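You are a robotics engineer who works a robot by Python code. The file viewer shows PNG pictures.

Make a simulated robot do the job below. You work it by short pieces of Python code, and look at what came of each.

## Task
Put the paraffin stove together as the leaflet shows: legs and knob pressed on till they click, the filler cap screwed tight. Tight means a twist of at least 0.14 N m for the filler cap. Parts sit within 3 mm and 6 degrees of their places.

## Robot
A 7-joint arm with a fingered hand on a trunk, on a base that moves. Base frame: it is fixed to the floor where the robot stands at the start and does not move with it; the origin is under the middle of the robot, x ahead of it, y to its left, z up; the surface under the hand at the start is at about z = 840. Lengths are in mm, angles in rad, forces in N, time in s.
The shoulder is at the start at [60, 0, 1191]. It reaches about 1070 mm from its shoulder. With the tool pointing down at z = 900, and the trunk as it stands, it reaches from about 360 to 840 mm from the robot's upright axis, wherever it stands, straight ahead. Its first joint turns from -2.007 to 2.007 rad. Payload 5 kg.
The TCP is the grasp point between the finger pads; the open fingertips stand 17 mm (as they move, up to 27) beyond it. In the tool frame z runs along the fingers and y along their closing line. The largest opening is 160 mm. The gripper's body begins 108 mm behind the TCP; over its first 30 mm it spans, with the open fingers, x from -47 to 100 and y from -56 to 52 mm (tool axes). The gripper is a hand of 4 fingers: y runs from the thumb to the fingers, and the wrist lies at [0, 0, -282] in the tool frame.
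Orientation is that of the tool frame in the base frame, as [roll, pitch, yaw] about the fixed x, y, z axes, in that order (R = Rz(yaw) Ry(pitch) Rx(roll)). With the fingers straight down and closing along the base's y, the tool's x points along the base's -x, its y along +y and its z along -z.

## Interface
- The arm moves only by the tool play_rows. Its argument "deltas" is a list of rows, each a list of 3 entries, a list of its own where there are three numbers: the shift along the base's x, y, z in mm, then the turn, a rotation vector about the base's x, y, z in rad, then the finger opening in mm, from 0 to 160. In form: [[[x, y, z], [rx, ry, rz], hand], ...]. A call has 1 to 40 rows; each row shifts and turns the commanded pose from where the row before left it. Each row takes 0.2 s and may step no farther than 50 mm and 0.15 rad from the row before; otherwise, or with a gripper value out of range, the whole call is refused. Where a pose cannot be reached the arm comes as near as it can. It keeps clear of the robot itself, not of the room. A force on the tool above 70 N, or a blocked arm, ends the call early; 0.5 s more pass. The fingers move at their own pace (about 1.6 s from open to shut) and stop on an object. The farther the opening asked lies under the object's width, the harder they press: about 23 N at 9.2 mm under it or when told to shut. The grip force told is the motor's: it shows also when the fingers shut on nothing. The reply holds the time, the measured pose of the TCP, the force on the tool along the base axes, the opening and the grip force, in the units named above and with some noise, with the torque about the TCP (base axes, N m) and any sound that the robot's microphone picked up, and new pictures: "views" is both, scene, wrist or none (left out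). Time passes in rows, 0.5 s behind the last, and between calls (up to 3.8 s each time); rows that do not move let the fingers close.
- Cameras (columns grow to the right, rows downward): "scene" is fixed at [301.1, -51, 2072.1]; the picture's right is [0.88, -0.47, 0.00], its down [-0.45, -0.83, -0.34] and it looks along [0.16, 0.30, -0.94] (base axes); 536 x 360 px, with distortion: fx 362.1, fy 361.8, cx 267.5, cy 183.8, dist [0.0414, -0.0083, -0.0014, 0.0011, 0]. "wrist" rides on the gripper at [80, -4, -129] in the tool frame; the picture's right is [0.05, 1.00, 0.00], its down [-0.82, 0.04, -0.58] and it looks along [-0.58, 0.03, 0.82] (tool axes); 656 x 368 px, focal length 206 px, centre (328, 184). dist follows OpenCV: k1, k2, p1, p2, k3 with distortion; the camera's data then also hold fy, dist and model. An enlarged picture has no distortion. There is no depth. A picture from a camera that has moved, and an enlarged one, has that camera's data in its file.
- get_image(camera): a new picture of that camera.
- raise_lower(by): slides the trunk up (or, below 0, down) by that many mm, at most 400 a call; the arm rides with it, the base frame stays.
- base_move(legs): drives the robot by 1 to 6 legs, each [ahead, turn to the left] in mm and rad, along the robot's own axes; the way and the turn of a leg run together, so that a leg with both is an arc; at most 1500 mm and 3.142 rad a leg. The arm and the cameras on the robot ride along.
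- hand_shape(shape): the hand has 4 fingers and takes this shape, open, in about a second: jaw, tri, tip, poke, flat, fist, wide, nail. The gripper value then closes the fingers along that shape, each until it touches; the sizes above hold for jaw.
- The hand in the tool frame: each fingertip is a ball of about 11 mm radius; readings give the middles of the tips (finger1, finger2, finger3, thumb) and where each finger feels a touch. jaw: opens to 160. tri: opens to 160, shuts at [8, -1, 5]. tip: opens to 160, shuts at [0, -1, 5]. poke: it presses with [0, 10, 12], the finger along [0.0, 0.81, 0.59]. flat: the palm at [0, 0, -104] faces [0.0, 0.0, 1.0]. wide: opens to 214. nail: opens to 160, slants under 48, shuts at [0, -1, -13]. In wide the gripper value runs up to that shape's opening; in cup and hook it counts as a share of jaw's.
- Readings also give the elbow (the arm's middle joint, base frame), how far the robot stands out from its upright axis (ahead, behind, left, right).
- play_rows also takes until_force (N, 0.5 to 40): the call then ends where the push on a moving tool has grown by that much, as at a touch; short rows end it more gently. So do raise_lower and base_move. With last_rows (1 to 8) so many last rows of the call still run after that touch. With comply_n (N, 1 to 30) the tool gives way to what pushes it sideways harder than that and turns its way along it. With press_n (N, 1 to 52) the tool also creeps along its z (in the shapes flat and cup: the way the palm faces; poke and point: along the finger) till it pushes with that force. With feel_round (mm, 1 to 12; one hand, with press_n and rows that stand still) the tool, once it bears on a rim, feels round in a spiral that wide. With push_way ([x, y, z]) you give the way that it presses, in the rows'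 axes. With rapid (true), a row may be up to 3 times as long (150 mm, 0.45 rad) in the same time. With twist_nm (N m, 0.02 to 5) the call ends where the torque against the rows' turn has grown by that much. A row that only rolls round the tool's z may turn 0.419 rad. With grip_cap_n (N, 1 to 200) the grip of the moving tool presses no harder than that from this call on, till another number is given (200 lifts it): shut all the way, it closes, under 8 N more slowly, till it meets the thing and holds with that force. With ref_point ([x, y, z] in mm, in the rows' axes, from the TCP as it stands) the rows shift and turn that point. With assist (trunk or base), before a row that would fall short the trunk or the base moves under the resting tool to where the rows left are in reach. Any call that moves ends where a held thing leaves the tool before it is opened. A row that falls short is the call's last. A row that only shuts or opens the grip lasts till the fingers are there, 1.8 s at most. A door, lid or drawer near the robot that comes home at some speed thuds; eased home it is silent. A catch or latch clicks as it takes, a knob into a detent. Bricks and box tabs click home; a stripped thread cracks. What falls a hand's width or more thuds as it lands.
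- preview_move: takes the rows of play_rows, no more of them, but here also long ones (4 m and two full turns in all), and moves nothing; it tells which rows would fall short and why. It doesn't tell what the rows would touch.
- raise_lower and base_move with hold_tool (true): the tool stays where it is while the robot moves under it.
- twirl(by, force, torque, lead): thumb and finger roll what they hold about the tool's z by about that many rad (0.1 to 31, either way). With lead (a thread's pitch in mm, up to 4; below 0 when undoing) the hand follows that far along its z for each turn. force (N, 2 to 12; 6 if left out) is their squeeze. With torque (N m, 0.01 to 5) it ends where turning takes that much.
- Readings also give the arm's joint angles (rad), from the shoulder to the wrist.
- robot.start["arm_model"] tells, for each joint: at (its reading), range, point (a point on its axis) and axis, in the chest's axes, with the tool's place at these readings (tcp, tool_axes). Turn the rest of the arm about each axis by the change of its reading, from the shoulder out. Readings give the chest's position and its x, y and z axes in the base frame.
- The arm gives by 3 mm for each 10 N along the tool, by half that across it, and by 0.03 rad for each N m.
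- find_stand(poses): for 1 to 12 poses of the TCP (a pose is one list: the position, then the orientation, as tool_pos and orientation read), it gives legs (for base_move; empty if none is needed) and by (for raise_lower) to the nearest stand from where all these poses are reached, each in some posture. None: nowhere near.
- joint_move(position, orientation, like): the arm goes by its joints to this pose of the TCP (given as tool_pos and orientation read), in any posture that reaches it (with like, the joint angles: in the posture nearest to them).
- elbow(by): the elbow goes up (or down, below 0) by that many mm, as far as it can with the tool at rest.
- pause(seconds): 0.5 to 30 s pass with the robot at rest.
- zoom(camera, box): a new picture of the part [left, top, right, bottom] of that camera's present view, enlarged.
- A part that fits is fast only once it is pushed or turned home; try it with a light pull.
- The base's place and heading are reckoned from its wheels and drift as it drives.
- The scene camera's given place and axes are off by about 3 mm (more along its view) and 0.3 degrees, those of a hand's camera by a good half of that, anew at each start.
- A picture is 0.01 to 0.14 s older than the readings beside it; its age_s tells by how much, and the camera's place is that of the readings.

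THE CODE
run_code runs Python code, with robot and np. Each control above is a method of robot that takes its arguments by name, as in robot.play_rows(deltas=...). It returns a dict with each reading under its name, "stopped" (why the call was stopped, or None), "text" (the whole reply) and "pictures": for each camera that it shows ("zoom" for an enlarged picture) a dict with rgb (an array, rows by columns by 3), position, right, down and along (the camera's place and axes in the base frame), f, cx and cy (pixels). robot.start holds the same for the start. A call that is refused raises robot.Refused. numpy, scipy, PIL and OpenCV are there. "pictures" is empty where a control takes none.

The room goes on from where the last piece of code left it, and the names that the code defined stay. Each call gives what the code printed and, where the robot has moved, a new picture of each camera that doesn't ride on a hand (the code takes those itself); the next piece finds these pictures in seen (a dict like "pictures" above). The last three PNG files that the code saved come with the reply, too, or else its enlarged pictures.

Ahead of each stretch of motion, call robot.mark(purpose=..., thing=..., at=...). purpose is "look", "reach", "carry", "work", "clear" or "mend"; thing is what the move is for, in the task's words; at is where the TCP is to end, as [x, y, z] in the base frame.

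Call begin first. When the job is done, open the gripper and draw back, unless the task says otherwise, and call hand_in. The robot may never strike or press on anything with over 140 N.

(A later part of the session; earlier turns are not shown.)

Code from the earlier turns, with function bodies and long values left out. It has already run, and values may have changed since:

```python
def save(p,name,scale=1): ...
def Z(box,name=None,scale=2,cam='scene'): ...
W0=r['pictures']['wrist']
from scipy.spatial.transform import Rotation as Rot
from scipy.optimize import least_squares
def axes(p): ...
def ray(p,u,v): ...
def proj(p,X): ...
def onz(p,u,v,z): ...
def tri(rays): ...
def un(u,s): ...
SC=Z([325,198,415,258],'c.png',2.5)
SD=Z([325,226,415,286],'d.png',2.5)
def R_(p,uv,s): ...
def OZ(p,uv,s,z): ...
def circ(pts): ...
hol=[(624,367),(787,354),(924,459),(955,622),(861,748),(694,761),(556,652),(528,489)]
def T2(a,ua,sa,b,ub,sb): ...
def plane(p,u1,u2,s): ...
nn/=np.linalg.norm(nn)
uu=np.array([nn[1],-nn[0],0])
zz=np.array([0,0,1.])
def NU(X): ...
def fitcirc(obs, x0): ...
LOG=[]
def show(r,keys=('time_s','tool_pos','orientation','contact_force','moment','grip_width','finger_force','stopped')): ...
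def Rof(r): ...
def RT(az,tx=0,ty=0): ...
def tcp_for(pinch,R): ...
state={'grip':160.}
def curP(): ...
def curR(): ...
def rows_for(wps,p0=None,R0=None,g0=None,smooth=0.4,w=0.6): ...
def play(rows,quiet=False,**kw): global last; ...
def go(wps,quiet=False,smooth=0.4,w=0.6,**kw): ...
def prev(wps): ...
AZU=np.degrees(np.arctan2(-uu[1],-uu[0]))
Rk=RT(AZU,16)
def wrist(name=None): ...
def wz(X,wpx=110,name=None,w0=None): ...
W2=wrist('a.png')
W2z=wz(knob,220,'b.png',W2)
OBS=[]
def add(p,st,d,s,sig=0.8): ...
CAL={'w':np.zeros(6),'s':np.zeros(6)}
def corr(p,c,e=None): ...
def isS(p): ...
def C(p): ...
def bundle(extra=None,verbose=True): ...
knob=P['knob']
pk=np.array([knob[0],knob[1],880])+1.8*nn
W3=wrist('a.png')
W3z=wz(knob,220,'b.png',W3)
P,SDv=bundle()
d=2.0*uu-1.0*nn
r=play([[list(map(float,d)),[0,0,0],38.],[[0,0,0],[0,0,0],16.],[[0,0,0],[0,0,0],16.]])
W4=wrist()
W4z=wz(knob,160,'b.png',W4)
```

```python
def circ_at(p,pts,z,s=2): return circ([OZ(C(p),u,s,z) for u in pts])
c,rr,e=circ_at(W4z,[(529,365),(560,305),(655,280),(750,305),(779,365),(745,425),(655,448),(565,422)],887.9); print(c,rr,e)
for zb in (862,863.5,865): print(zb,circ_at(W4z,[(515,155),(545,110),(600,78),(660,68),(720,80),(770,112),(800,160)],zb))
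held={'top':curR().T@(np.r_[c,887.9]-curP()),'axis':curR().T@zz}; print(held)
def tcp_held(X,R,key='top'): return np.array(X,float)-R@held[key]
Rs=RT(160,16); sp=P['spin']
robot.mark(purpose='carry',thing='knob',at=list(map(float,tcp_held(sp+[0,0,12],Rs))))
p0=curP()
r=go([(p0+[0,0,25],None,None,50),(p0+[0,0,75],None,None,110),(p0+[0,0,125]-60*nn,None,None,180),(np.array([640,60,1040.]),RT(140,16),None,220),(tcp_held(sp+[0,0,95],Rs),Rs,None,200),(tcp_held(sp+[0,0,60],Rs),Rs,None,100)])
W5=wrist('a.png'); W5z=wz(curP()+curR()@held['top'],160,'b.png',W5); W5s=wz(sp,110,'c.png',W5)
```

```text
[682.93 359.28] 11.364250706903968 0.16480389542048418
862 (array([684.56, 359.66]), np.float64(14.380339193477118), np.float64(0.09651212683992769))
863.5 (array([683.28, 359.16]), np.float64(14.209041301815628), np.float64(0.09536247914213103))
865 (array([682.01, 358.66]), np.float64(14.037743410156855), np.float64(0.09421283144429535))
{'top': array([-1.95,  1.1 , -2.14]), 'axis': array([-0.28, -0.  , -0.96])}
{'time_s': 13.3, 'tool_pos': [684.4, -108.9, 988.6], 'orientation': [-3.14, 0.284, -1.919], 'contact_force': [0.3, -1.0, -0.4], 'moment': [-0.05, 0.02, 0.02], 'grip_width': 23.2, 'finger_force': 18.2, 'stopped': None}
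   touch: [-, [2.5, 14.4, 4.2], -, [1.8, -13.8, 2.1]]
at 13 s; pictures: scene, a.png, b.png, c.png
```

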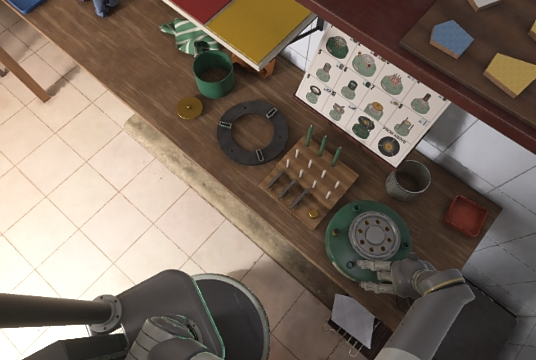

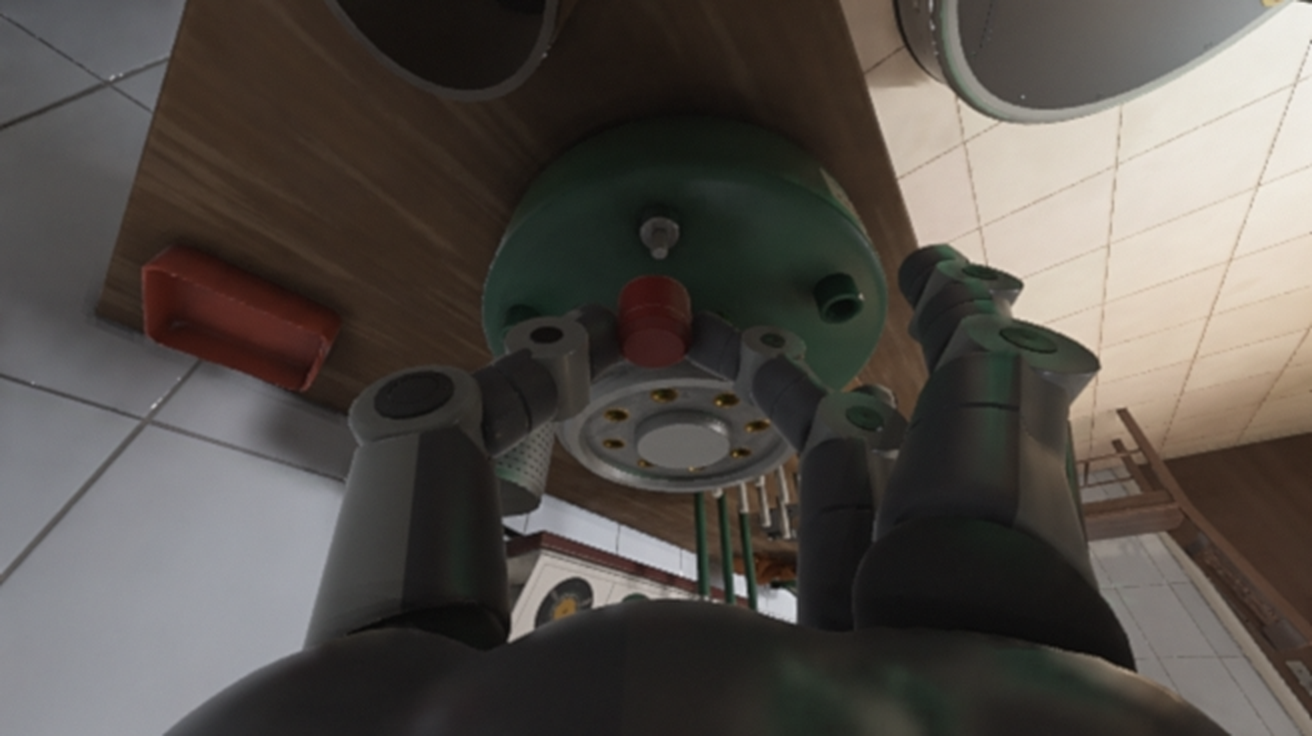

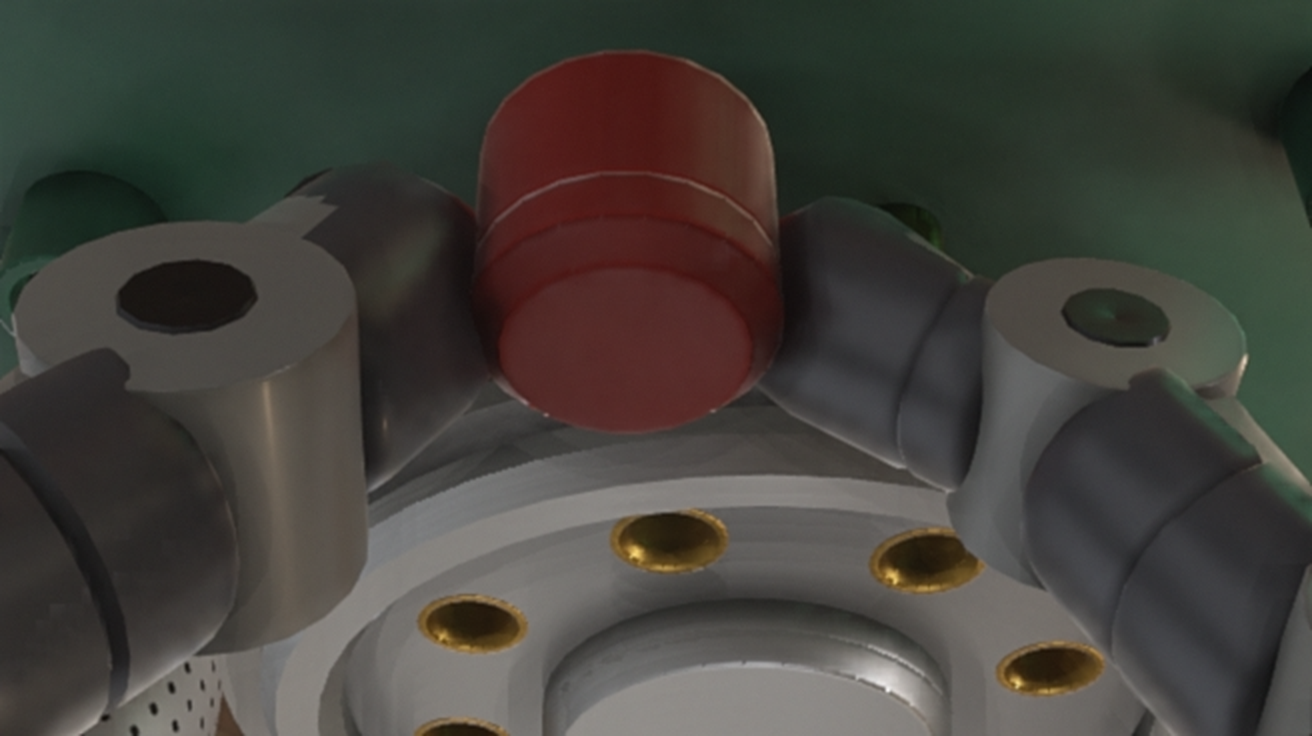

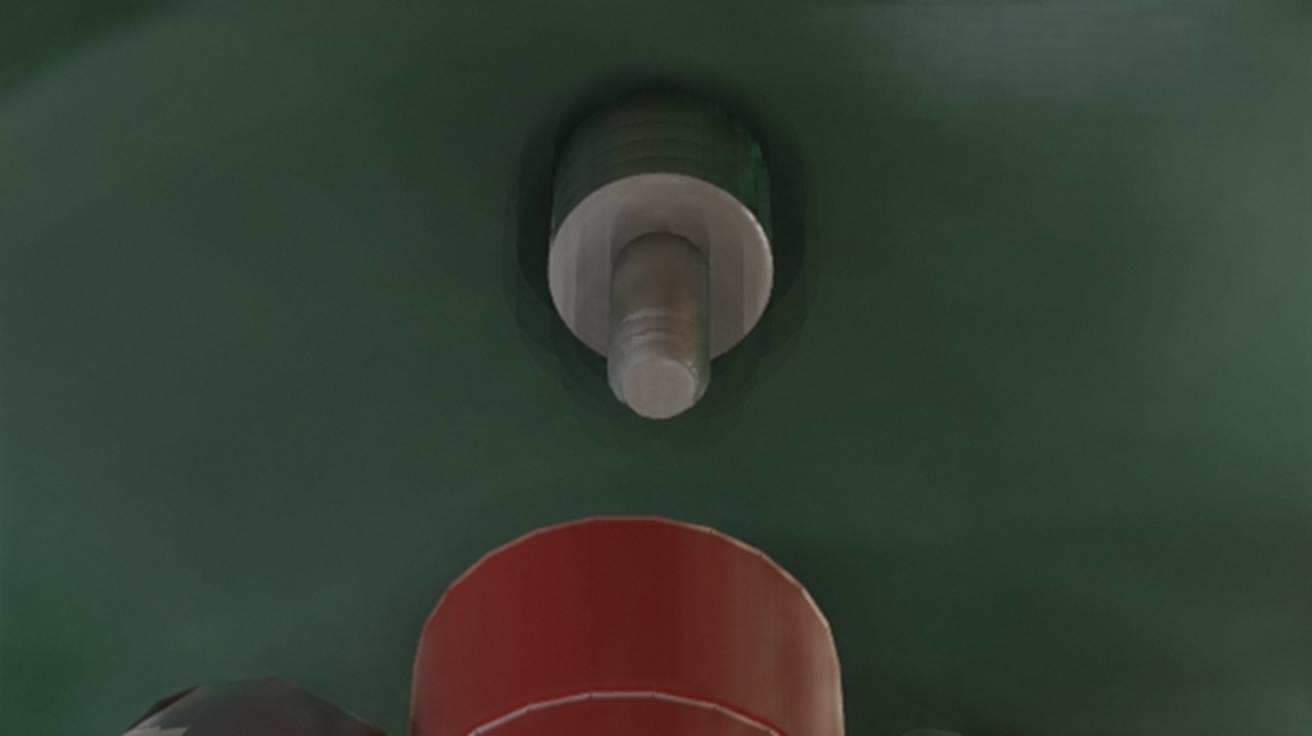

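```python
from scipy.ndimage import map_coordinates, gaussian_filter
def snap(p,c,z,r,chan,sign,win=1.5,arc=(0,360),n=72,it=3,fixr=False,ret=False):
    """fit a level circle to picture edges; chan(rgb)->2d; sign +1: rises outward, 0: any"""
    q=C(p); im=gaussian_filter(chan(p['rgb'].astype(float)),0.7); c=np.array(c[:2],float); H,W=im.shape
    for k in range(it):
        pts=[];wt=[]
        for a in np.radians(np.linspace(arc[0],arc[1],n,endpoint=False)):
            d=np.array([np.cos(a),np.sin(a)]); s=np.linspace(-win,win,41)
            uv=proj(q,np.c_[c+np.outer(r+s,d),np.full(41,z)])
            if uv.min()<1 or uv[:,0].max()>W-2 or uv[:,1].max()>H-2: continue
            g=np.gradient(map_coordinates(im,[uv[:,1],uv[:,0]],order=3 if False else 1)); g=g*sign if sign else abs(g)
            g=np.convolve(g,np.ones(5)/5,'same'); j=np.argmax(g)
            if 1<j<39: pts.append(c+d*(r+s[j])); wt.append(g[j])
        pts=np.array(pts);wt=np.array(wt); pts=pts[wt>0.3*np.median(wt)]
        f=lambda x:np.linalg.norm(pts-x[:2],axis=1)-(r if fixr else x[2])
        so=least_squares(f,np.r_[c,r],loss='cauchy',f_scale=0.12); c=so.x[:2]; r=r if fixr else so.x[2]; win=max(win*0.6,0.6)
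    out=(c,r,float(np.median(abs(so.fun))),len(pts))
    return out+(pts,) if ret else out
brass=lambda im:(im[...,0]-im[...,2])/(im[...,0]+im[...,2]+20)
grey=lambda im:im.mean(2)
def addX(p,st,name,X,sig=0.5):
    u,v=proj(C(p),X)[0]; OBS.append((p,st,name,u,v,sig))
HZ=962.
H={}
for i,h in enumerate(hol):
    X=OZ(C(SC),h,2.5,HZ); c,rr,e,n=snap(SC,X,HZ,8.2,brass,-1); H[i]=np.r_[c,HZ]; addX(SC,'S','h%d'%i,H[i],0.3); print(i,c,rr,e,n, proj(C(W5z),H[i])*2+.5)
W5h=wz([704,0,962],160,'a.png',W5)
```

```text
0 [704.6   44.77] 7.582060867434519 0.11764353631037539 72 [[793.32 819.43]]
1 [736.23  30.72] 7.630544773305396 0.11021579582523477 72 [[591.42 805.34]]
2 [748.74  -1.57] 7.635252397092259 0.09519553617328702 72 [[450.82 724.81]]
3 [734.76 -33.05] 7.563174739688243 0.13077148246554238 72 [[459.29 606.39]]
4 [702.36 -45.45] 7.677075651447791 0.10400926556524936 72 [[655.22 520.4 ]]
5 [670.83 -31.38] 7.611930755630541 0.11505116624612688 72 [[914.18 542.49]]
6 [658.45   0.88] 7.575525136069261 0.10356177593656568 72 [[1037.46  652.24]]
7 [672.4   32.44] 7.58342487049111 0.10369203680511063 72 [[972.35 763.24]]
at 13 s; pictures: a.png
```

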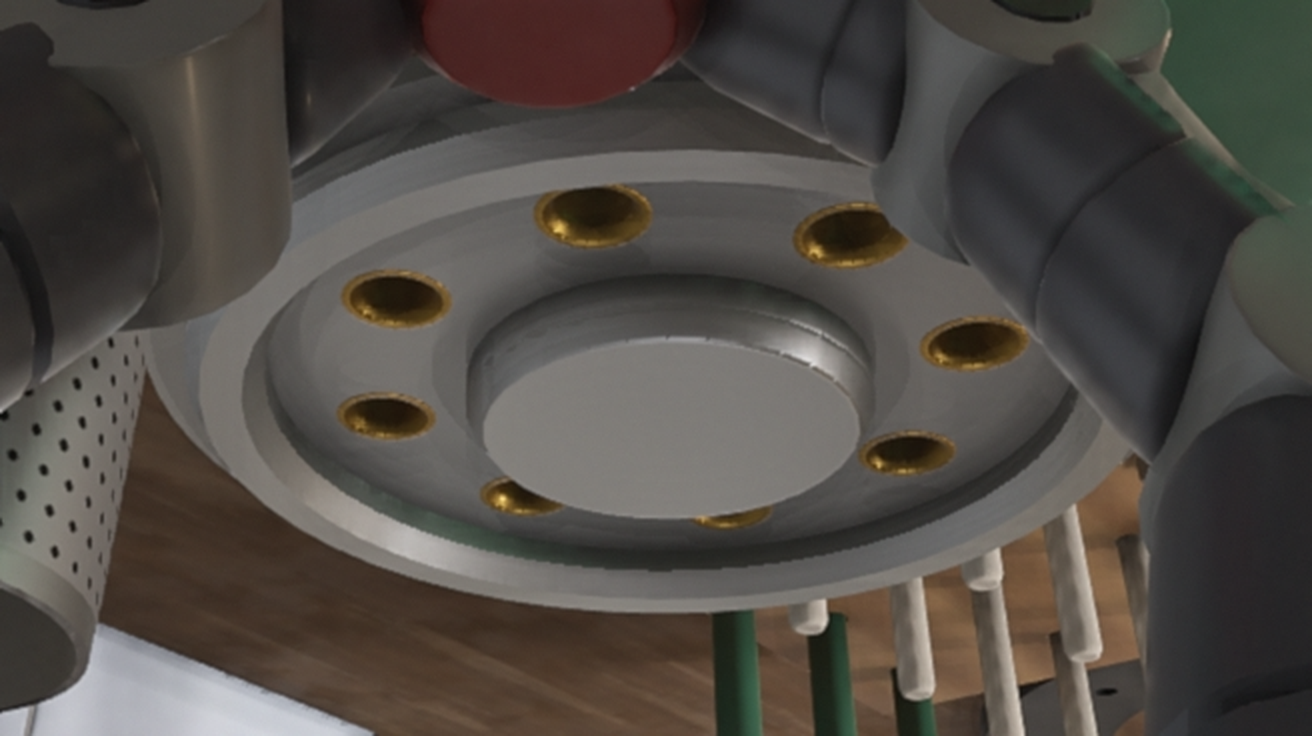

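```python
for i,uv in {2:(386,416),3:(396,298),4:(593,215),5:(852,235),6:(974,343),7:(908,453)}.items():
    X=OZ(C(W5h),uv,2,963); c,rr,e,n=snap(W5h,X,963,7.6,brass,-1,win=1.2); addX(W5h,'w5','h%d'%i,np.r_[c,963],0.5); print(i,c,rr,e,n)
add(W5s,'w5',{'spin':(658,388)},2,0.8)
Xc=OZ(C(W5s),(661,270),2,915); c,rr,e,n=snap(W5s,Xc,915,9.5,grey,-1,win=1.5); print('collar',c,rr,e,n); addX(W5s,'w5','collar',np.r_[c,915],0.6)
Xc=OZ(C(SD),(902,680),2.5,915); c,rr,e,n=snap(SD,Xc,915,9.5,grey,-1,win=1.5); print('collar S',c,rr,e,n); addX(SD,'S','collar',np.r_[c,915],0.5)
W5f=wz(P['sockF'],110,'a.png',W5)
add(W5,'w5',{'sockF':(843,307)},2,0.8)
def extra(X):
    o=[(X['spin'][:2]-X['collar'][:2])/0.15]
    zs=[X[k][2] for k in X if k[0]=='h' and k[1:].isdigit()]; o.append((np.array(zs)-np.mean(zs))/0.1)
    return np.concatenate(o)
P,SDv=bundle(extra)
for k in ['knob','B1','L1','cap','spin','collar','sockF','sockL','h2','h4','h6']: print(k,P[k],SDv[k])
```

```text
2 [748.08   1.93] 7.630389884261099 0.13323208042866153 72
3 [733.99 -29.76] 7.654692085783802 0.07609102160136194 72
4 [701.47 -42.17] 7.6988579293837995 0.07169057233339915 62
5 [669.71 -28.1 ] 7.673039777180735 0.08160756851818007 62
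6 [657.21   4.18] 7.6800371073144165 0.08400232048620193 72
7 [671.37  35.8 ] 7.667684535408646 0.11229113187338191 72
collar [ 685.31 -106.61] 9.12898623123449 0.029536698688966467 62
collar S [ 685.16 -109.33] 8.879770539045577 0.09874247252031765 72
rms 0.46519285820856154 w [ 1.39  0.44 -0.88  0.15 -0.55  0.79] +- [0.92 1.47 1.05 1.2  1.09 1.49] 
s [-2.08  1.41  2.16  1.18  0.56  1.62] +- [2.41 2.22 1.89 1.79 1.89 1.56]
w0 [ 0.03 -0.04 -0.05  0.06 -0.02  0.18]
w2 [-0.11 -0.08 -0.2  -0.35  0.29  0.35]
w3 [ 0.07  0.2   0.2   0.13 -0.18 -0.08]
w5 [ 0.02 -0.07  0.05  0.19  0.1  -0.53]
knob [680.75 359.12 888.62] [0.98 0.81 1.79]
B1 [653.07 382.28 920.43] [0.93 0.83 1.7 ]
L1 [ 710.    403.42 1012.72] [0.9  0.84 1.7 ]
cap [598.   169.16 867.3 ] [1.01 0.92 1.94]
spin [ 683.89 -107.36  931.59] [0.89 0.93 1.73]
collar [ 683.9  -107.38  916.53] [0.89 0.93 1.76]
sockF [600.3  -37.53 922.66] [1.01 1.01 1.85]
sockL [717.07 107.71 922.32] [0.99 0.83 2.11]
h2 [746.32  -0.29 964.67] [0.76 0.75 1.66]
h4 [700.04 -43.95 964.69] [0.83 0.81 1.66]
h6 [656.31   2.2  964.69] [0.86 0.84 1.66]
at 13 s; pictures: a.png
```

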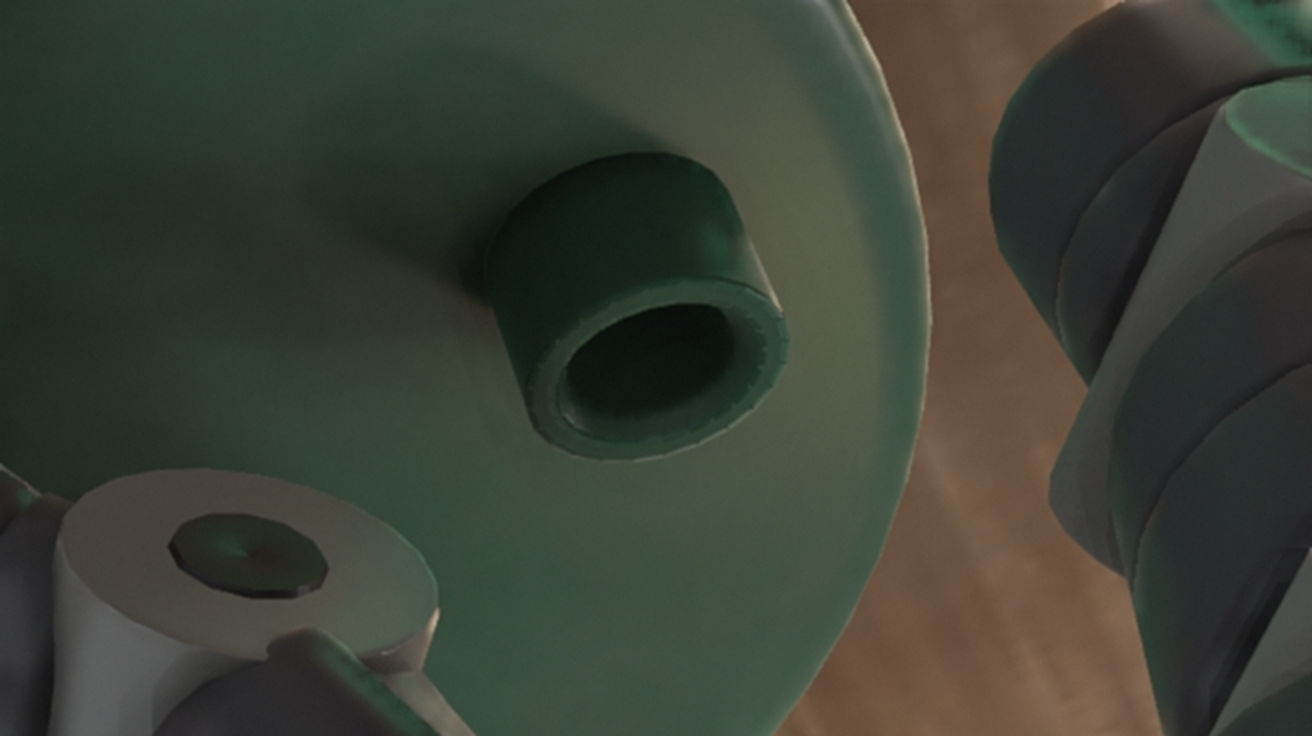

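```python
zt=P['knob'][2]
c4,r4,e=circ_at(W4z,[(529,365),(560,305),(655,280),(750,305),(779,365),(745,425),(655,448),(565,422)],zt); print(c4,r4,e)
for dz in (23,24,25): print(dz,circ_at(W4z,[(515,155),(545,110),(600,78),(660,68),(720,80),(770,112),(800,160)],zt-dz))
held={'top':W4z['R'].T@(np.r_[c4,zt]-W4z['tcp'])}; print(held)
Xt=curP()+curR()@held['top']; print('pred',Xt)
top5=[(500,352),(530,295),(580,272),(625,266),(690,275),(735,305),(752,350),(720,405),(680,425),(625,433),(570,423),(528,400)]
bot5=[(484,135),(503,98),(550,65),(590,53),(640,50),(690,62),(735,88),(765,125)]
for dz in (-1,0,1): print(dz,circ_at(W5z,top5,Xt[2]+dz),circ_at(W5z,bot5,Xt[2]+dz-24.3))
```

```text
[681.88 360.01] 11.33545856230505 0.1627354955357091
23 (array([681.08, 359.45]), np.float64(14.024927033498201), np.float64(0.09292299887964263))
24 (array([681.93, 359.79]), np.float64(14.139085710830424), np.float64(0.09367936407277715))
25 (array([682.78, 360.12]), np.float64(14.253244388125061), np.float64(0.09443572926592445))
{'top': array([-1.45,  2.14, -3.04])}
pred [ 682.56 -107.66  991.92]
-1 (array([ 684.79, -108.79]), np.float64(11.314183519420373), np.float64(0.12611362629032083)) (array([ 685.19, -109.16]), np.float64(14.380625327894842), np.float64(0.04659454755901737))
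0 (array([ 684.43, -109.87]), np.float64(11.200988241626563), np.float64(0.12485189432896614)) (array([ 684.9 , -110.03]), np.float64(14.264888484887212), np.float64(0.04621954955223077))
1 (array([ 684.07, -110.95]), np.float64(11.087792963810971), np.float64(0.1235901623676513)) (array([ 684.61, -110.9 ]), np.float64(14.149151641950153), np.float64(0.04584455154536927))
at 13 s; pictures: none, as the robot has not moved
```

```python
R00=Rof(robot.start); p00=np.array(robot.start['tool_pos'])
MA=R00.T@axes(W0); Mp=R00.T@(W0['position']-p00); print(MA,Mp)
def tcp_of(p):
    R=axes(p)@MA.T; return np.array(p['position'])-R@Mp,R
for nme in ['W1','W2','W2z','W3','W3z','W4','W4z','W5','W5z','W5s','W5h','W5f']:
    p=globals()[nme]; t,R=tcp_of(p); print(nme,t,p.get('tcp'),None if 'R' not in p else Rot.from_matrix(R@p['R'].T).as_rotvec()*1e3)
r=robot.get_image(camera='wrist'); print([k for k in r])
```

```text
[[ 0.05 -0.82 -0.58]
 [ 1.    0.04  0.03]
 [ 0.   -0.58  0.82]] [  81.     -3.48 -128.5 ]
W1 [ 413.5   356.83 1199.1 ] None None
W2 [682.88 358.43 954.47] [681.6 357.4 953.1] [ 0.64 -1.94 -1.21]
W2z [682.88 358.43 954.47] [681.6 357.4 953.1] [ 0.64 -1.94 -1.21]
W3 [682.77 361.23 885.63] [682.  360.7 887. ] [ 0.51  3.76 -0.98]
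W3z [682.77 361.23 885.63] [682.  360.7 887. ] [ 0.51  3.76 -0.98]
W4 [682.88 359.76 886.57] [682.1 357.8 885.3] [ 0.27 -0.67  0.  ]
W4z [682.88 359.76 886.57] [682.1 357.8 885.3] [ 0.27 -0.67  0.  ]
W5 [ 685.99 -109.05  989.06] [ 684.4 -108.9  988.6] [-2.26  0.84  0.61]
W5z [ 685.99 -109.05  989.06] [ 684.4 -108.9  988.6] [-2.26  0.84  0.61]
W5s [ 685.99 -109.05  989.06] [ 684.4 -108.9  988.6] [-2.26  0.84  0.61]
W5h [ 685.99 -109.05  989.06] [ 684.4 -108.9  988.6] [-2.26  0.84  0.61]
W5f [ 685.99 -109.05  989.06] [ 684.4 -108.9  988.6] [-2.26  0.84  0.61]
['stopped', 'text', 'taken', 'pictures']
at 13 s; pictures: none, as the robot has not moved
```

```python
r=robot.pause(seconds=0.5); last=r; show(r); print(r['fingertips'])
W6=wrist(); print(tcp_of(W6)[0], Rot.from_matrix(tcp_of(W6)[1]).as_euler('xyz'),W6['position'],W5['position'])
```

```text
{'time_s': 13.8, 'tool_pos': [684.2, -109.2, 988.8], 'orientation': [-3.14, 0.284, -1.919], 'contact_force': [0.1, -0.5, 0.2], 'moment': [0.01, 0.04, 0.03], 'grip_width': 23.2, 'finger_force': 17.4, 'stopped': None}
   mean force: [-0.2, -0.33, -0.07] | touch: [-, [2.1, 13.6, 4.5], -, [1.9, -13.8, 2.3]]
[[30.6, 94.5, 4.4], [-0.1, 19.2, 5.7], [-30.7, 94.4, 5.2], [0.2, -22.8, 3.3]]
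[ 685.78 -109.37  989.27] [-3.14  0.28 -1.92] [ 650.1 -217.2 1090.2] [ 650.4 -216.9 1090. ]
at 14 s; pictures: scene
```

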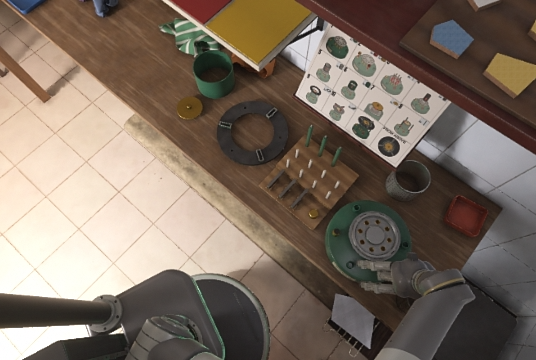

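```python
L=[(W0,p00,R00)]+[(p,p['tcp'],p['R']) for p in (W2,W3,W4,W5)]
MA=Rot.from_matrix([R.T@axes(p) for p,t,R in L]).mean().as_matrix(); Mp=np.mean([(axes(p)@MA.T).T@(p['position']-t) for p,t,R in L],0); print(Mp)
def wrist(name=None):
    p=robot.get_image(camera='wrist')['pictures']['wrist']; p['tcp'],p['R']=tcp_of(p); state['pose']=(p['tcp'],p['R'])
    if name: save(p,name,2)
    return p
def wz(X,wpx=110,name=None,w0=None):
    w0=w0 or wrist(); u,v=proj(C(w0),X)[0]; h=wpx*368/656
    l=min(max(u-wpx/2,0),656-wpx); t=min(max(v-h/2,0),368-h)
    p=Z([float(l),float(t),float(l+wpx),float(t+h)],name,2,'wrist'); p['tcp'],p['R']=tcp_of(p); return p
def pose():
    if state.get('pose') is None: wrist()
    return state['pose']
def curP(): return pose()[0].copy()
def curR(): return pose()[1].copy()
def play(rows,quiet=False,**kw):
    global last
    state['pose']=None
    r=robot.play_rows(deltas=rows,**kw); last=r; state['grip']=rows[-1][2]; LOG.append(r)
    if not quiet or r['stopped']: show(r)
    return r
for p in (W2,W2z,W3,W3z,W4,W4z,W5,W5z,W5s,W5h,W5f): p['tcp'],p['R']=tcp_of(p)
held={'top':W4z['R'].T@(np.r_[c4,zt]-W4z['tcp'])}; print(held)
Xt=W5z['tcp']+W5z['R']@held['top']; print('pred',Xt)
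for dz in (-1,0,1): print(dz,circ_at(W5z,top5,Xt[2]+dz),circ_at(W5z,bot5,Xt[2]+dz-24))
red=lambda im:(im[...,0]-im[...,1])/(im[...,0]+im[...,1]+20)
a0=160+90
print('auto bottom W5z',snap(W5z,Xt,Xt[2]-24,14.15,red,-1,arc=(a0-80,a0+80)))
a0=AZU+90
print('auto bottom W4z',snap(W4z,c4,zt-24,14.15,red,-1,arc=(a0-70,a0+70)))
```

```text
[  80.01   -3.32 -128.65]
{'top': array([-0.67,  0.72, -2.3 ])}
pred [ 685.16 -109.66  991.11]
-1 (array([ 685.08, -107.91]), np.float64(11.405429765673055), np.float64(0.12713070321705233)) (array([ 685.34, -108.73]), np.float64(14.439199266469467), np.float64(0.04678433250263559))
0 (array([ 684.72, -109.  ]), np.float64(11.292234487871875), np.float64(0.125868971255702)) (array([ 685.05, -109.59]), np.float64(14.323462423496107), np.float64(0.04640933449580608))
1 (array([ 684.36, -110.08]), np.float64(11.179039210098408), np.float64(0.12460723929433463)) (array([ 684.75, -110.46]), np.float64(14.207725580466578), np.float64(0.0460343364890116))
auto bottom W5z (array([ 685.02, -108.98]), np.float64(14.651585732367204), 0.1253588417256708, 72)
auto bottom W4z (array([681.86, 360.05]), np.float64(14.193390828988896), 0.06926173985675277, 72)
at 14 s; pictures: none, as the robot has not moved
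```

```python
held['bot']=W5z['R'].T@(np.array([685.0,-109.35,991.11-24])-W5z['tcp'])
sp=P['spin']; Rn=curR()
r=go([(tcp_held(sp+[0,0,3],Rn,'bot'),Rn,None,60)])
W7=wrist(); W7z=wz(sp+[0,0,0],130,'a.png',W7)
print('bot',curP()+curR()@held['bot'],'spindle',sp)
c,rr,e,n=snap(W7z,P['collar'],P['collar'][2],9.0,grey,-1,win=1.2,arc=(170,330)); print('collar',c,rr,e,n)
```

```text
{'time_s': 15.1, 'tool_pos': [684.2, -107.6, 954.8], 'orientation': [3.141, 0.284, -1.919], 'contact_force': [0.1, 0.3, 0.4], 'moment': [0.01, -0.01, 0.0], 'grip_width': 23.2, 'finger_force': 18.1, 'stopped': None}
   touch: [-, [1.9, 14.1, 3.6], -, [2.1, -13.8, 2.5]]
bot [ 685.21 -104.88  934.26] spindle [ 683.89 -107.36  931.59]
collar [ 684.33 -105.52] 9.168821434043302 0.031111939947008338 72
at 15 s; pictures: scene, a.png
```

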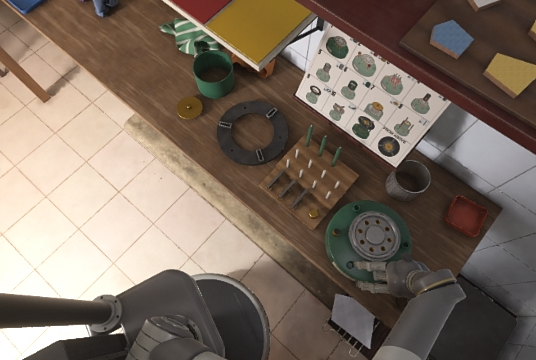

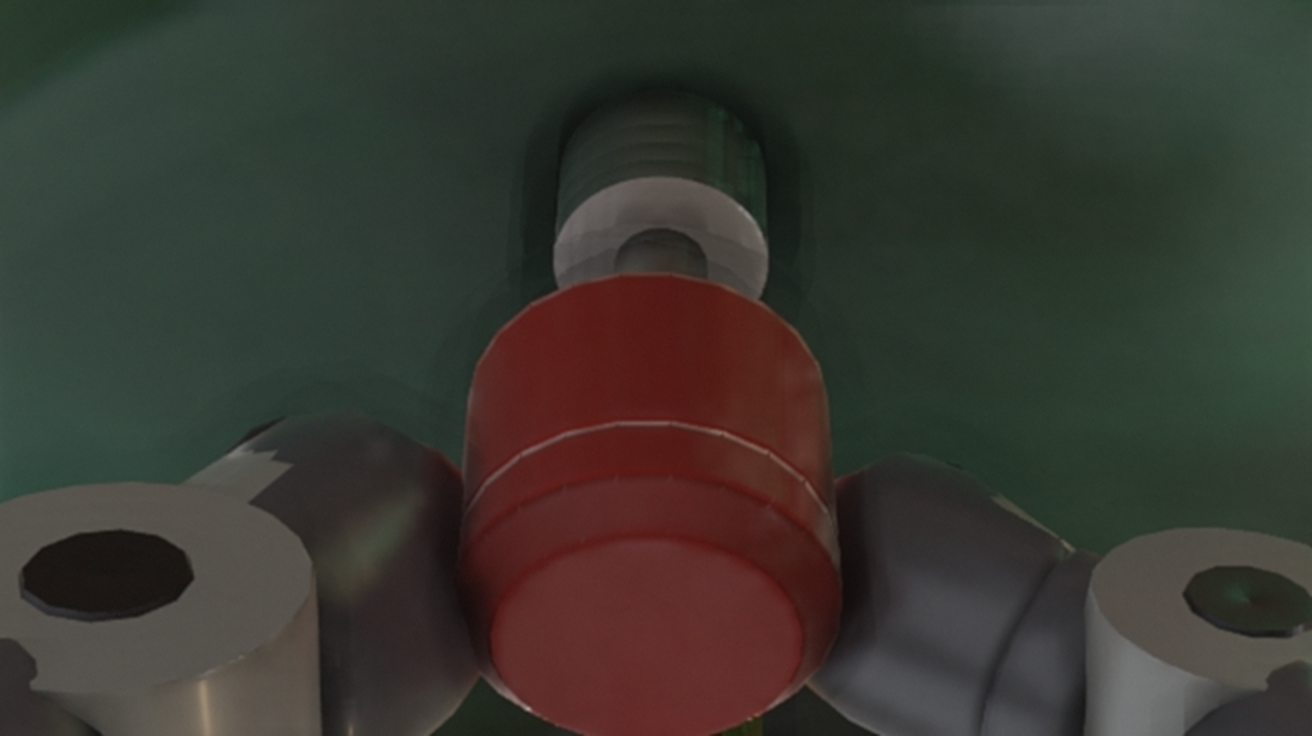

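```python
save(W7,'a.png',2)
W7h=wz([701,1,965],160,'b.png',W7); W7f=wz(P['sockF'],110,'c.png',W7)
for i in range(8): print(i,proj(C(W7h),P['h%d'%i] if 'h%d'%i in P else H[i])*2+.5)
```

```text
0 [[702.81 461.59]]
1 [[482.91 448.49]]
2 [[344.25 395.97]]
3 [[351.56 290.67]]
4 [[569.3  213.65]]
5 [[859.09 234.69]]
6 [[992.42 333.9 ]]
7 [[915.69 431.56]]
at 15 s; pictures: a.png, b.png, c.png
```

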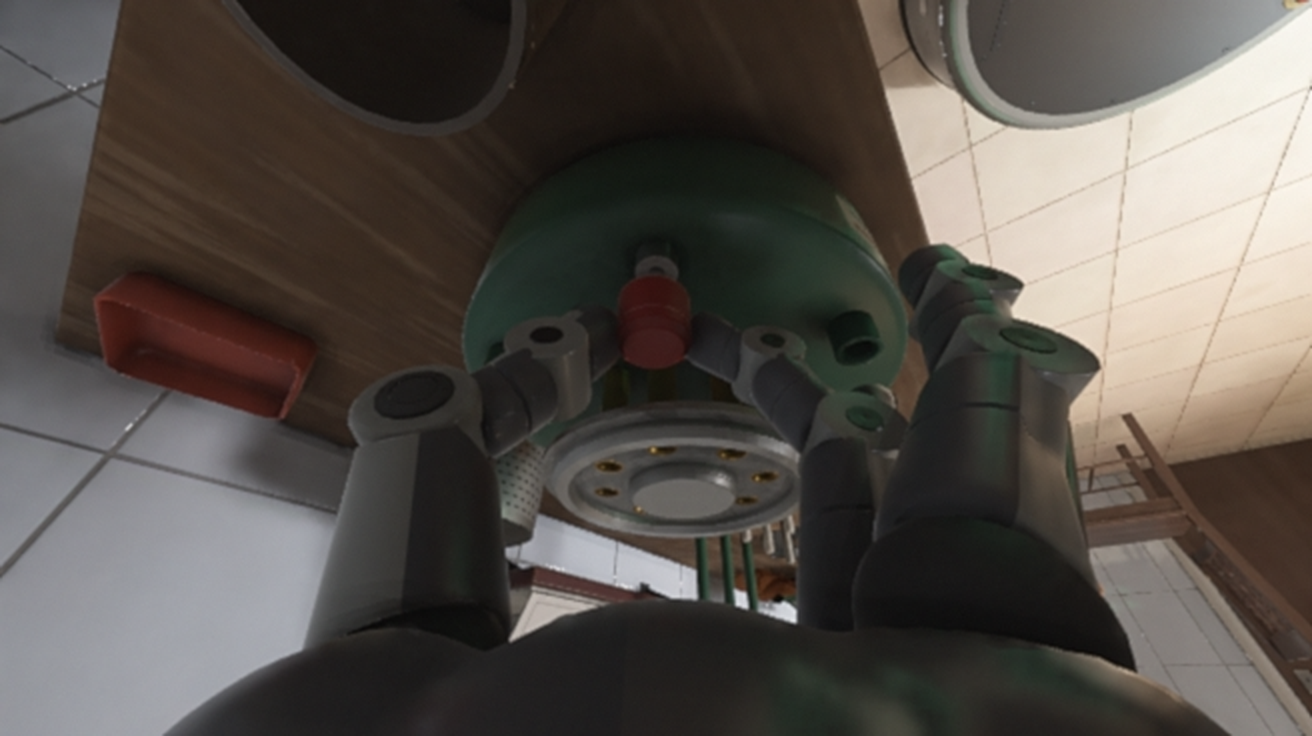

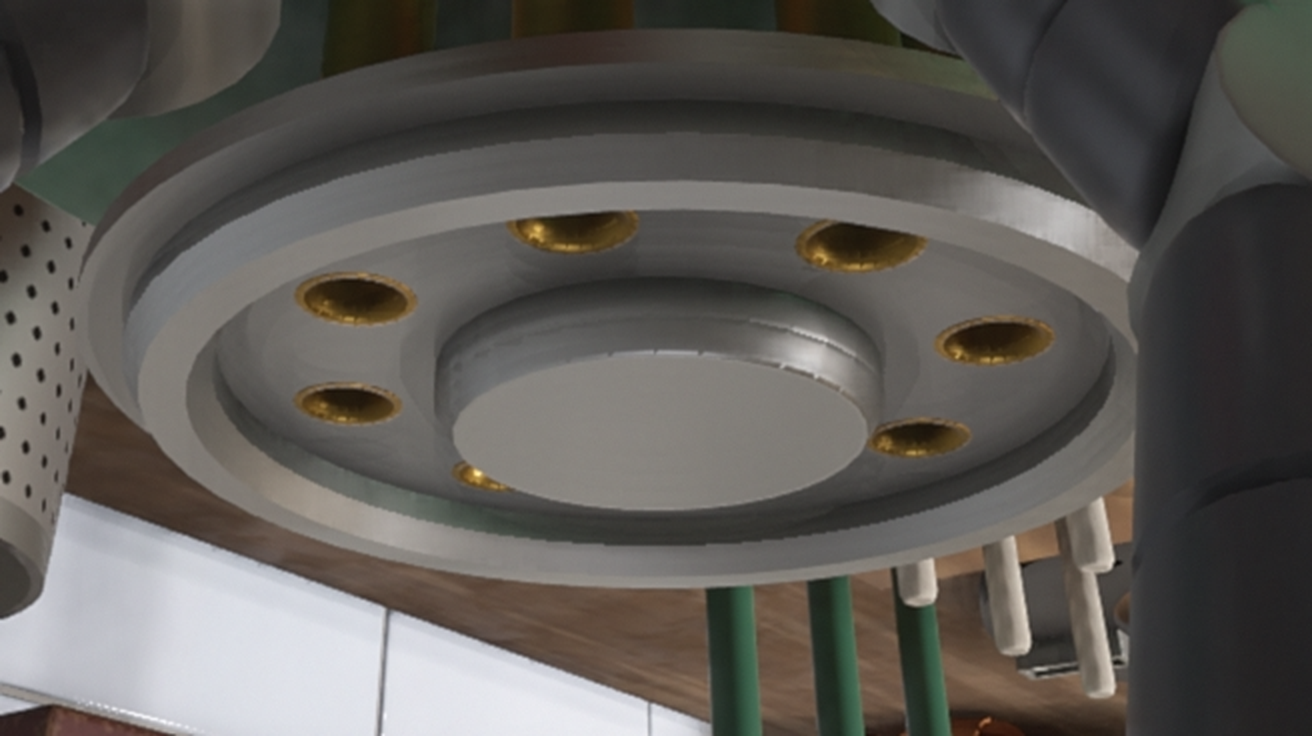

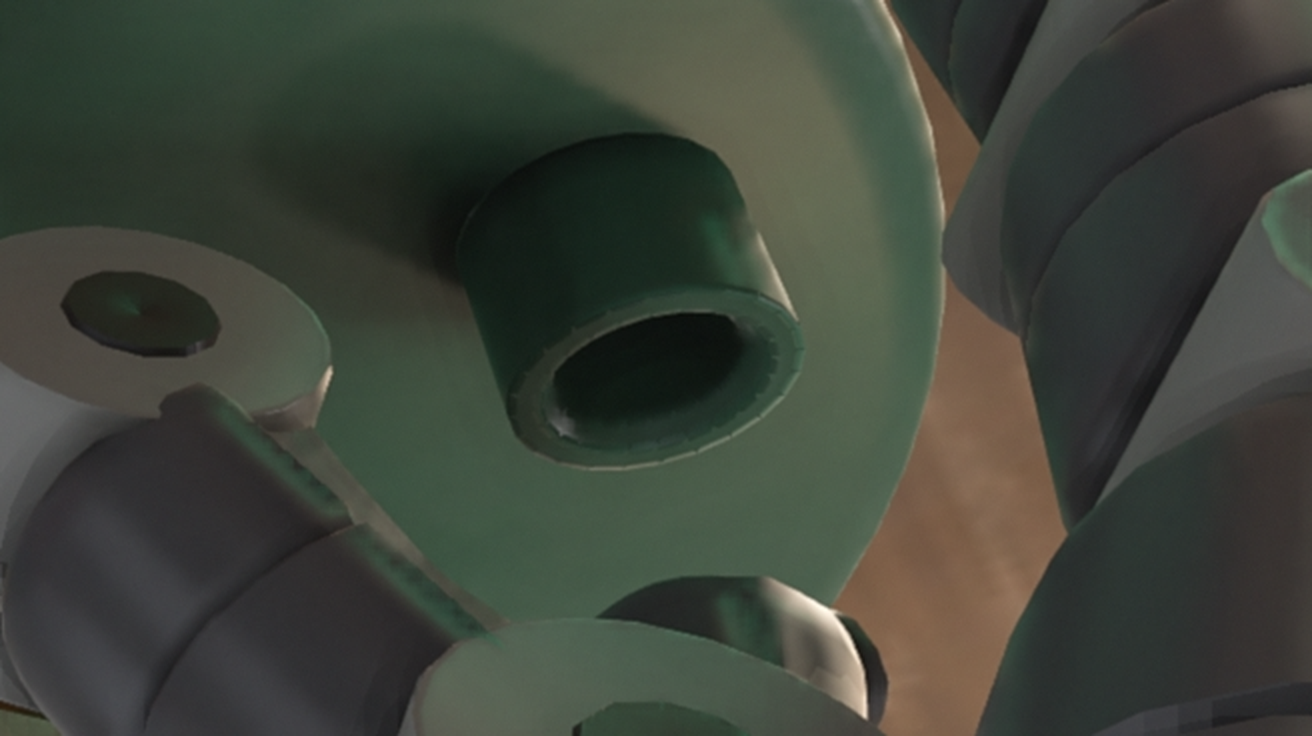

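```python
addX(W7z,'w7','collar',np.r_[c,P['collar'][2]],0.7)
for i,uv in {2:(348,403),3:(356,298),5:(862,242),6:(996,340),7:(920,437)}.items():
    X=OZ(C(W7h),uv,2,964.7); c_,rr,e,n=snap(W7h,X,964.7,7.6,brass,-1,win=1.2); addX(W7h,'w7','h%d'%i,np.r_[c_,964.7],0.5 if i!=5 else 1.2); print(i,c_,rr,e,n)
c_,rr,e=circ_at(W7f,[(512,420),(540,358),(610,307),(700,288),(780,305),(804,350),(770,415),(700,455),(620,470),(550,461)],922.6); print(c_,rr,e); addX(W7f,'w7','sockF',np.r_[c_,922.6],0.8)
OBS[:]=[o for o in OBS if not(o[1]=='w5' and o[2]=='sockF')]
c_,rr,e=circ_at(W5f,[(528,400),(555,338),(620,292),(700,278),(765,295),(790,345),(755,410),(690,450),(620,462),(560,449)],922.6); print(c_,rr,e); addX(W5f,'w5','sockF',np.r_[c_,922.6],0.8)
for k in ['F1','F2','F3','F4','B1','B2','B3','B4']: print(k,proj(C(W5h),P[k])*2+.5,proj(C(W7h),P[k])*2+.5)
STE={}
def bundle(extra=None,verbose=True,sp_=0.9,sr_=2.0):
    from collections import defaultdict
    by=defaultdict(list)
    for o in OBS: by[o[2]].append(o)
    names=[k for k in by if len({o[1] for o in by[k]})>1]
    X0=np.array([tri([ray(C(o[0]),o[3],o[4]) for o in by[k]])[0] for k in names])
    sts=sorted({o[1] for o in OBS if o[1]!='S'}); ni={k:i for i,k in enumerate(names)}
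    grp=defaultdict(list)
    for o in OBS:
        if o[2] in ni: grp[id(o[0])].append(o)
    G=[(g[0][0],g[0][1],np.array([ni[o[2]] for o in g]),np.array([[o[3],o[4]] for o in g]),np.array([o[5] for o in g])) for g in grp.values()]
    ns=len(sts)
    def res(x):
        cw,cs=x[:6],x[6:12];E=x[12:12+6*ns].reshape(-1,6);X=x[12+6*ns:].reshape(-1,3);out=[]
        for p,st,ii,uv,sg in G:
            q=corr(p,cs) if st=='S' else corr(p,cw,E[sts.index(st)])
            out.append(((proj(q,X[ii])-uv)/sg[:,None]).ravel())
        out+= [cw/[1.7,1.7,1.7,3,3,3],cs/[3,3,5,5,5,5],(E/([sp_]*3+[sr_]*3)).ravel()]
        if extra: out.append(extra(dict(zip(names,X))))
        return np.concatenate(out)
    s=least_squares(res,np.r_[CAL['w'],CAL['s'],np.zeros(6*ns),X0.ravel()],loss='soft_l1',f_scale=2)
    x=s.x; CAL['w']=x[:6];CAL['s']=x[6:12]; cov=np.linalg.inv(s.jac.T@s.jac); sd=np.sqrt(np.diag(cov))
    for st,e in zip(sts,x[12:12+6*ns].reshape(-1,6)): STE[st]=e
    if verbose:
        print('rms',np.sqrt(np.mean(s.fun**2)),'w',x[:6],'+-',sd[:6],'\ns',x[6:12],'+-',sd[6:12])
        for st in sts[-8:]: print(st,STE[st])
    return dict(zip(names,x[12+6*ns:].reshape(-1,3))),dict(zip(names,sd[12+6*ns:].reshape(-1,3)))
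P,SDv=bundle(extra)
for k in ['knob','B1','L1','cap','spin','collar','sockF','sockL','h2','h4','h6']: print(k,P[k],SDv[k])
def true_tcp(p,st):
    q=corr(p,np.zeros(6),STE[st]); return tcp_of(q)
for p,st in ((W0,'w0'),(W2,'w2'),(W3,'w3'),(W5,'w5'),(W7,'w7')): print(st,true_tcp(p,st)[0],tcp_of(p)[0])
t,R=true_tcp(W7,'w7'); print('bot',t+R@held['bot'],'spindle',P['spin'])
```

```text
2 [746.6    1.81] 7.549475497279249 0.1264485175485217 72
3 [732.59 -29.6 ] 7.621424872897012 0.062375620763858386 72
5 [668.76 -28.01] 7.628344490422795 0.06985005548753431 51
6 [656.32   4.12] 7.6671494371461035 0.12293130789623152 72
7 [670.28  35.63] 7.523068894391491 0.18850080108946576 72
[600.07 -35.33] 11.536084937882364 0.2090501403631558
[599.99 -37.38] 11.565485918940311 0.169783963054608
F1 [[1245.43  771.92]] [[1259.8   666.65]]
F2 [[1172.83  720.72]] [[1185.74  621.54]]
F3 [[1086.04  656.77]] [[1096.44  563.86]]
F4 [[987.13 585.65]] [[993.83 499.95]]
B1 [[1094.75  800.39]] [[1101.21  691.39]]
B2 [[1011.06  748.55]] [[1014.96  644.81]]
B3 [[919.67 693.22]] [[920.23 595.65]]
B4 [[812.29 627.96]] [[807.99 537.08]]
rms 0.42127881379484305 w [ 0.75  0.44 -0.66 -0.49 -0.33 -0.22] +- [1.15 1.55 1.32 1.81 1.7  1.76] 
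s [-1.85  0.93  3.38  0.75  0.88 -0.17] +- [2.41 2.27 2.66 1.86 1.95 1.94]
w0 [ 0.23 -0.25 -0.38  0.3  -0.16  1.13]
w2 [-0.19  0.2  -0.1  -1.14  0.35  2.05]
w3 [-0.02  0.57  0.56 -0.17 -0.17 -0.22]
w5 [ 0.26  0.35  0.12  0.79  0.27 -1.01]
w7 [-0.11 -1.01 -0.06  0.2   0.44 -2.01]
knob [680.84 358.85 889.14] [1.27 1.07 1.99]
B1 [653.11 381.89 920.91] [1.23 1.1  1.9 ]
L1 [ 710.09  403.35 1012.76] [1.19 1.11 1.87]
cap [598.66 169.06 867.74] [1.29 1.13 2.06]
spin [ 684.82 -107.    931.95] [1.19 1.25 1.87]
collar [ 684.83 -107.04  917.04] [1.19 1.24 1.91]
sockF [601.19 -37.28 923.27] [1.26 1.23 1.86]
sockL [717.67 107.91 922.73] [1.23 1.06 2.24]
h2 [747.15   0.11 964.95] [1.08 1.05 1.83]
h4 [700.93 -43.57 964.96] [1.13 1.12 1.83]
h6 [657.18   2.47 964.96] [1.15 1.11 1.83]
w0 [ 412.73  356.53 1198.64] [ 412.48  356.65 1199.  ]
w2 [681.82 358.28 953.95] [682.13 357.99 954.13]
w3 [682.02 361.32 885.86] [682.02 360.79 885.29]
w5 [ 686.19 -109.51  988.91] [ 685.85 -109.91  988.71]
w7 [ 686.1  -106.53  955.8 ] [ 686.04 -105.47  955.86]
bot [ 685.26 -105.94  934.2 ] spindle [ 684.82 -107.    931.95]
at 15 s; pictures: none, as the robot has not moved
```

```python
robot.mark(purpose='work',thing='knob',at=[685.6,-107.5,938.5])
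g=state['grip']
def Rw(d,rv=(0,0,0),g=None): return [[float(x) for x in d],[float(x) for x in rv],float(state['grip'] if g is None else g)]
r=play([Rw([-0.45,-1.05,-0.5])]+[Rw([0,0,-2])]*3+[Rw([0,0,-2.5])]*5,until_force=6)
print(curP(), curP()+curR()@held['bot'])
W8z=wz(sp,130,'a.png')
```

```text
{'time_s': 17.2, 'tool_pos': [684.7, -105.9, 938.8], 'orientation': [-3.141, 0.287, -1.917], 'contact_force': [1.5, 3.8, 2.6], 'moment': [0.0, -0.02, 0.01], 'grip_width': 23.2, 'finger_force': 18.0, 'stopped': None}
   touch: [-, [2.5, 13.5, 4.0], -, [1.9, -13.5, 1.0]]
[ 684.7  -106.92  938.64] [ 683.89 -106.3   917.04]
at 17 s; pictures: scene, a.png
```

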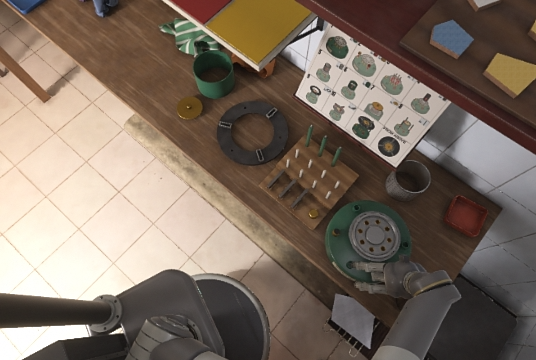

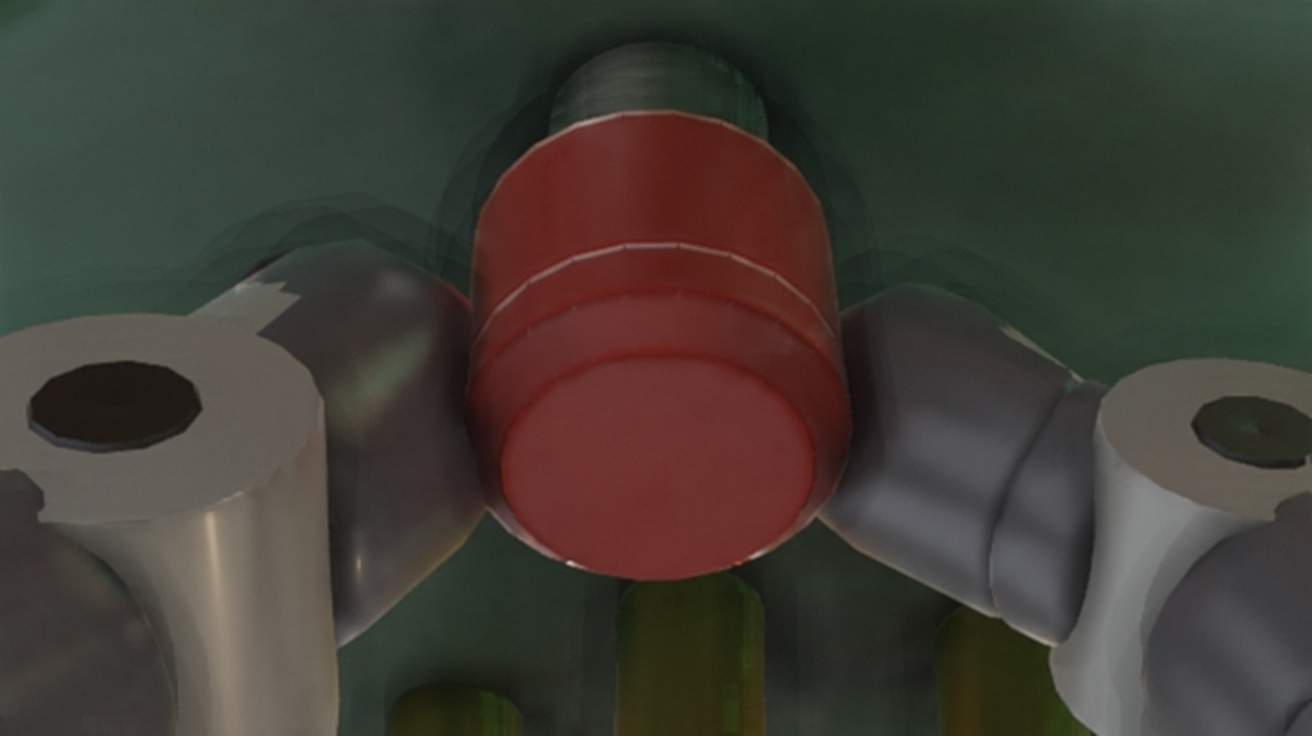

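```python
r=play([Rw([0.3,0.7,-1])]+[Rw([0,0,-1])]*6,until_force=17)
print(r['text']); print(curP(), curP()+curR()@held['bot'])
W8z=wz(sp,130,'a.png')
```

```text
{'time_s': 19.0, 'tool_pos': [684.4, -105.9, 933.5], 'orientation': [3.141, 0.285, -1.918], 'contact_force': [0.1, 3.8, 8.1], 'moment': [0.03, 0.08, -0.01], 'grip_width': 23.8, 'finger_force': 20.0, 'stopped': None}
   touch: [-, [2.3, 13.9, 4.5], -, [2.0, -12.6, 1.0]] | heard: snap
time_s: 19.0
tool_pos: [684.4, -105.9, 933.5]
orientation: [3.141, 0.285, -1.918]
contact_force: [0.1, 3.8, 8.1]
moment: [0.03, 0.08, -0.01]
grip_width: 23.8
finger_force: 20.0
shape: tip
fingertips: [[30.6, 94.5, 4.4], [-0.4, 20.1, 5.6], [-30.7, 94.4, 5.2], [0.5, -22.0, 3.0]]
touch: [-, [2.3, 13.9, 4.5], -, [2.0, -12.6, 1.0]]
joint angles: [0.906, 1.07, 0.995, 1.501, -0.988, 1.121, -2.946]
elbow: [300.1, -252.0, 1358.1]
joints allow a turn about the tool's z of: [6.283, 0.0]
trunk travel left (down, up): [-800.0, 190.0]
robot x, y, heading: [4.5, 1.4, -0.0]
stands out: [759.0, 302.0, 345.0, 345.0]
chest position: [-0.5, -0.5, 1191.2]
chest axes: [[1.0, 0.0001, 0.0005], [-0.0001, 1.0, -0.0004], [-0.0005, 0.0004, 1.0]]
heard: snap
[ 687.44 -103.63  934.92] [ 686.59 -102.97  913.32]
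at 19 s; pictures: scene, a.png
```

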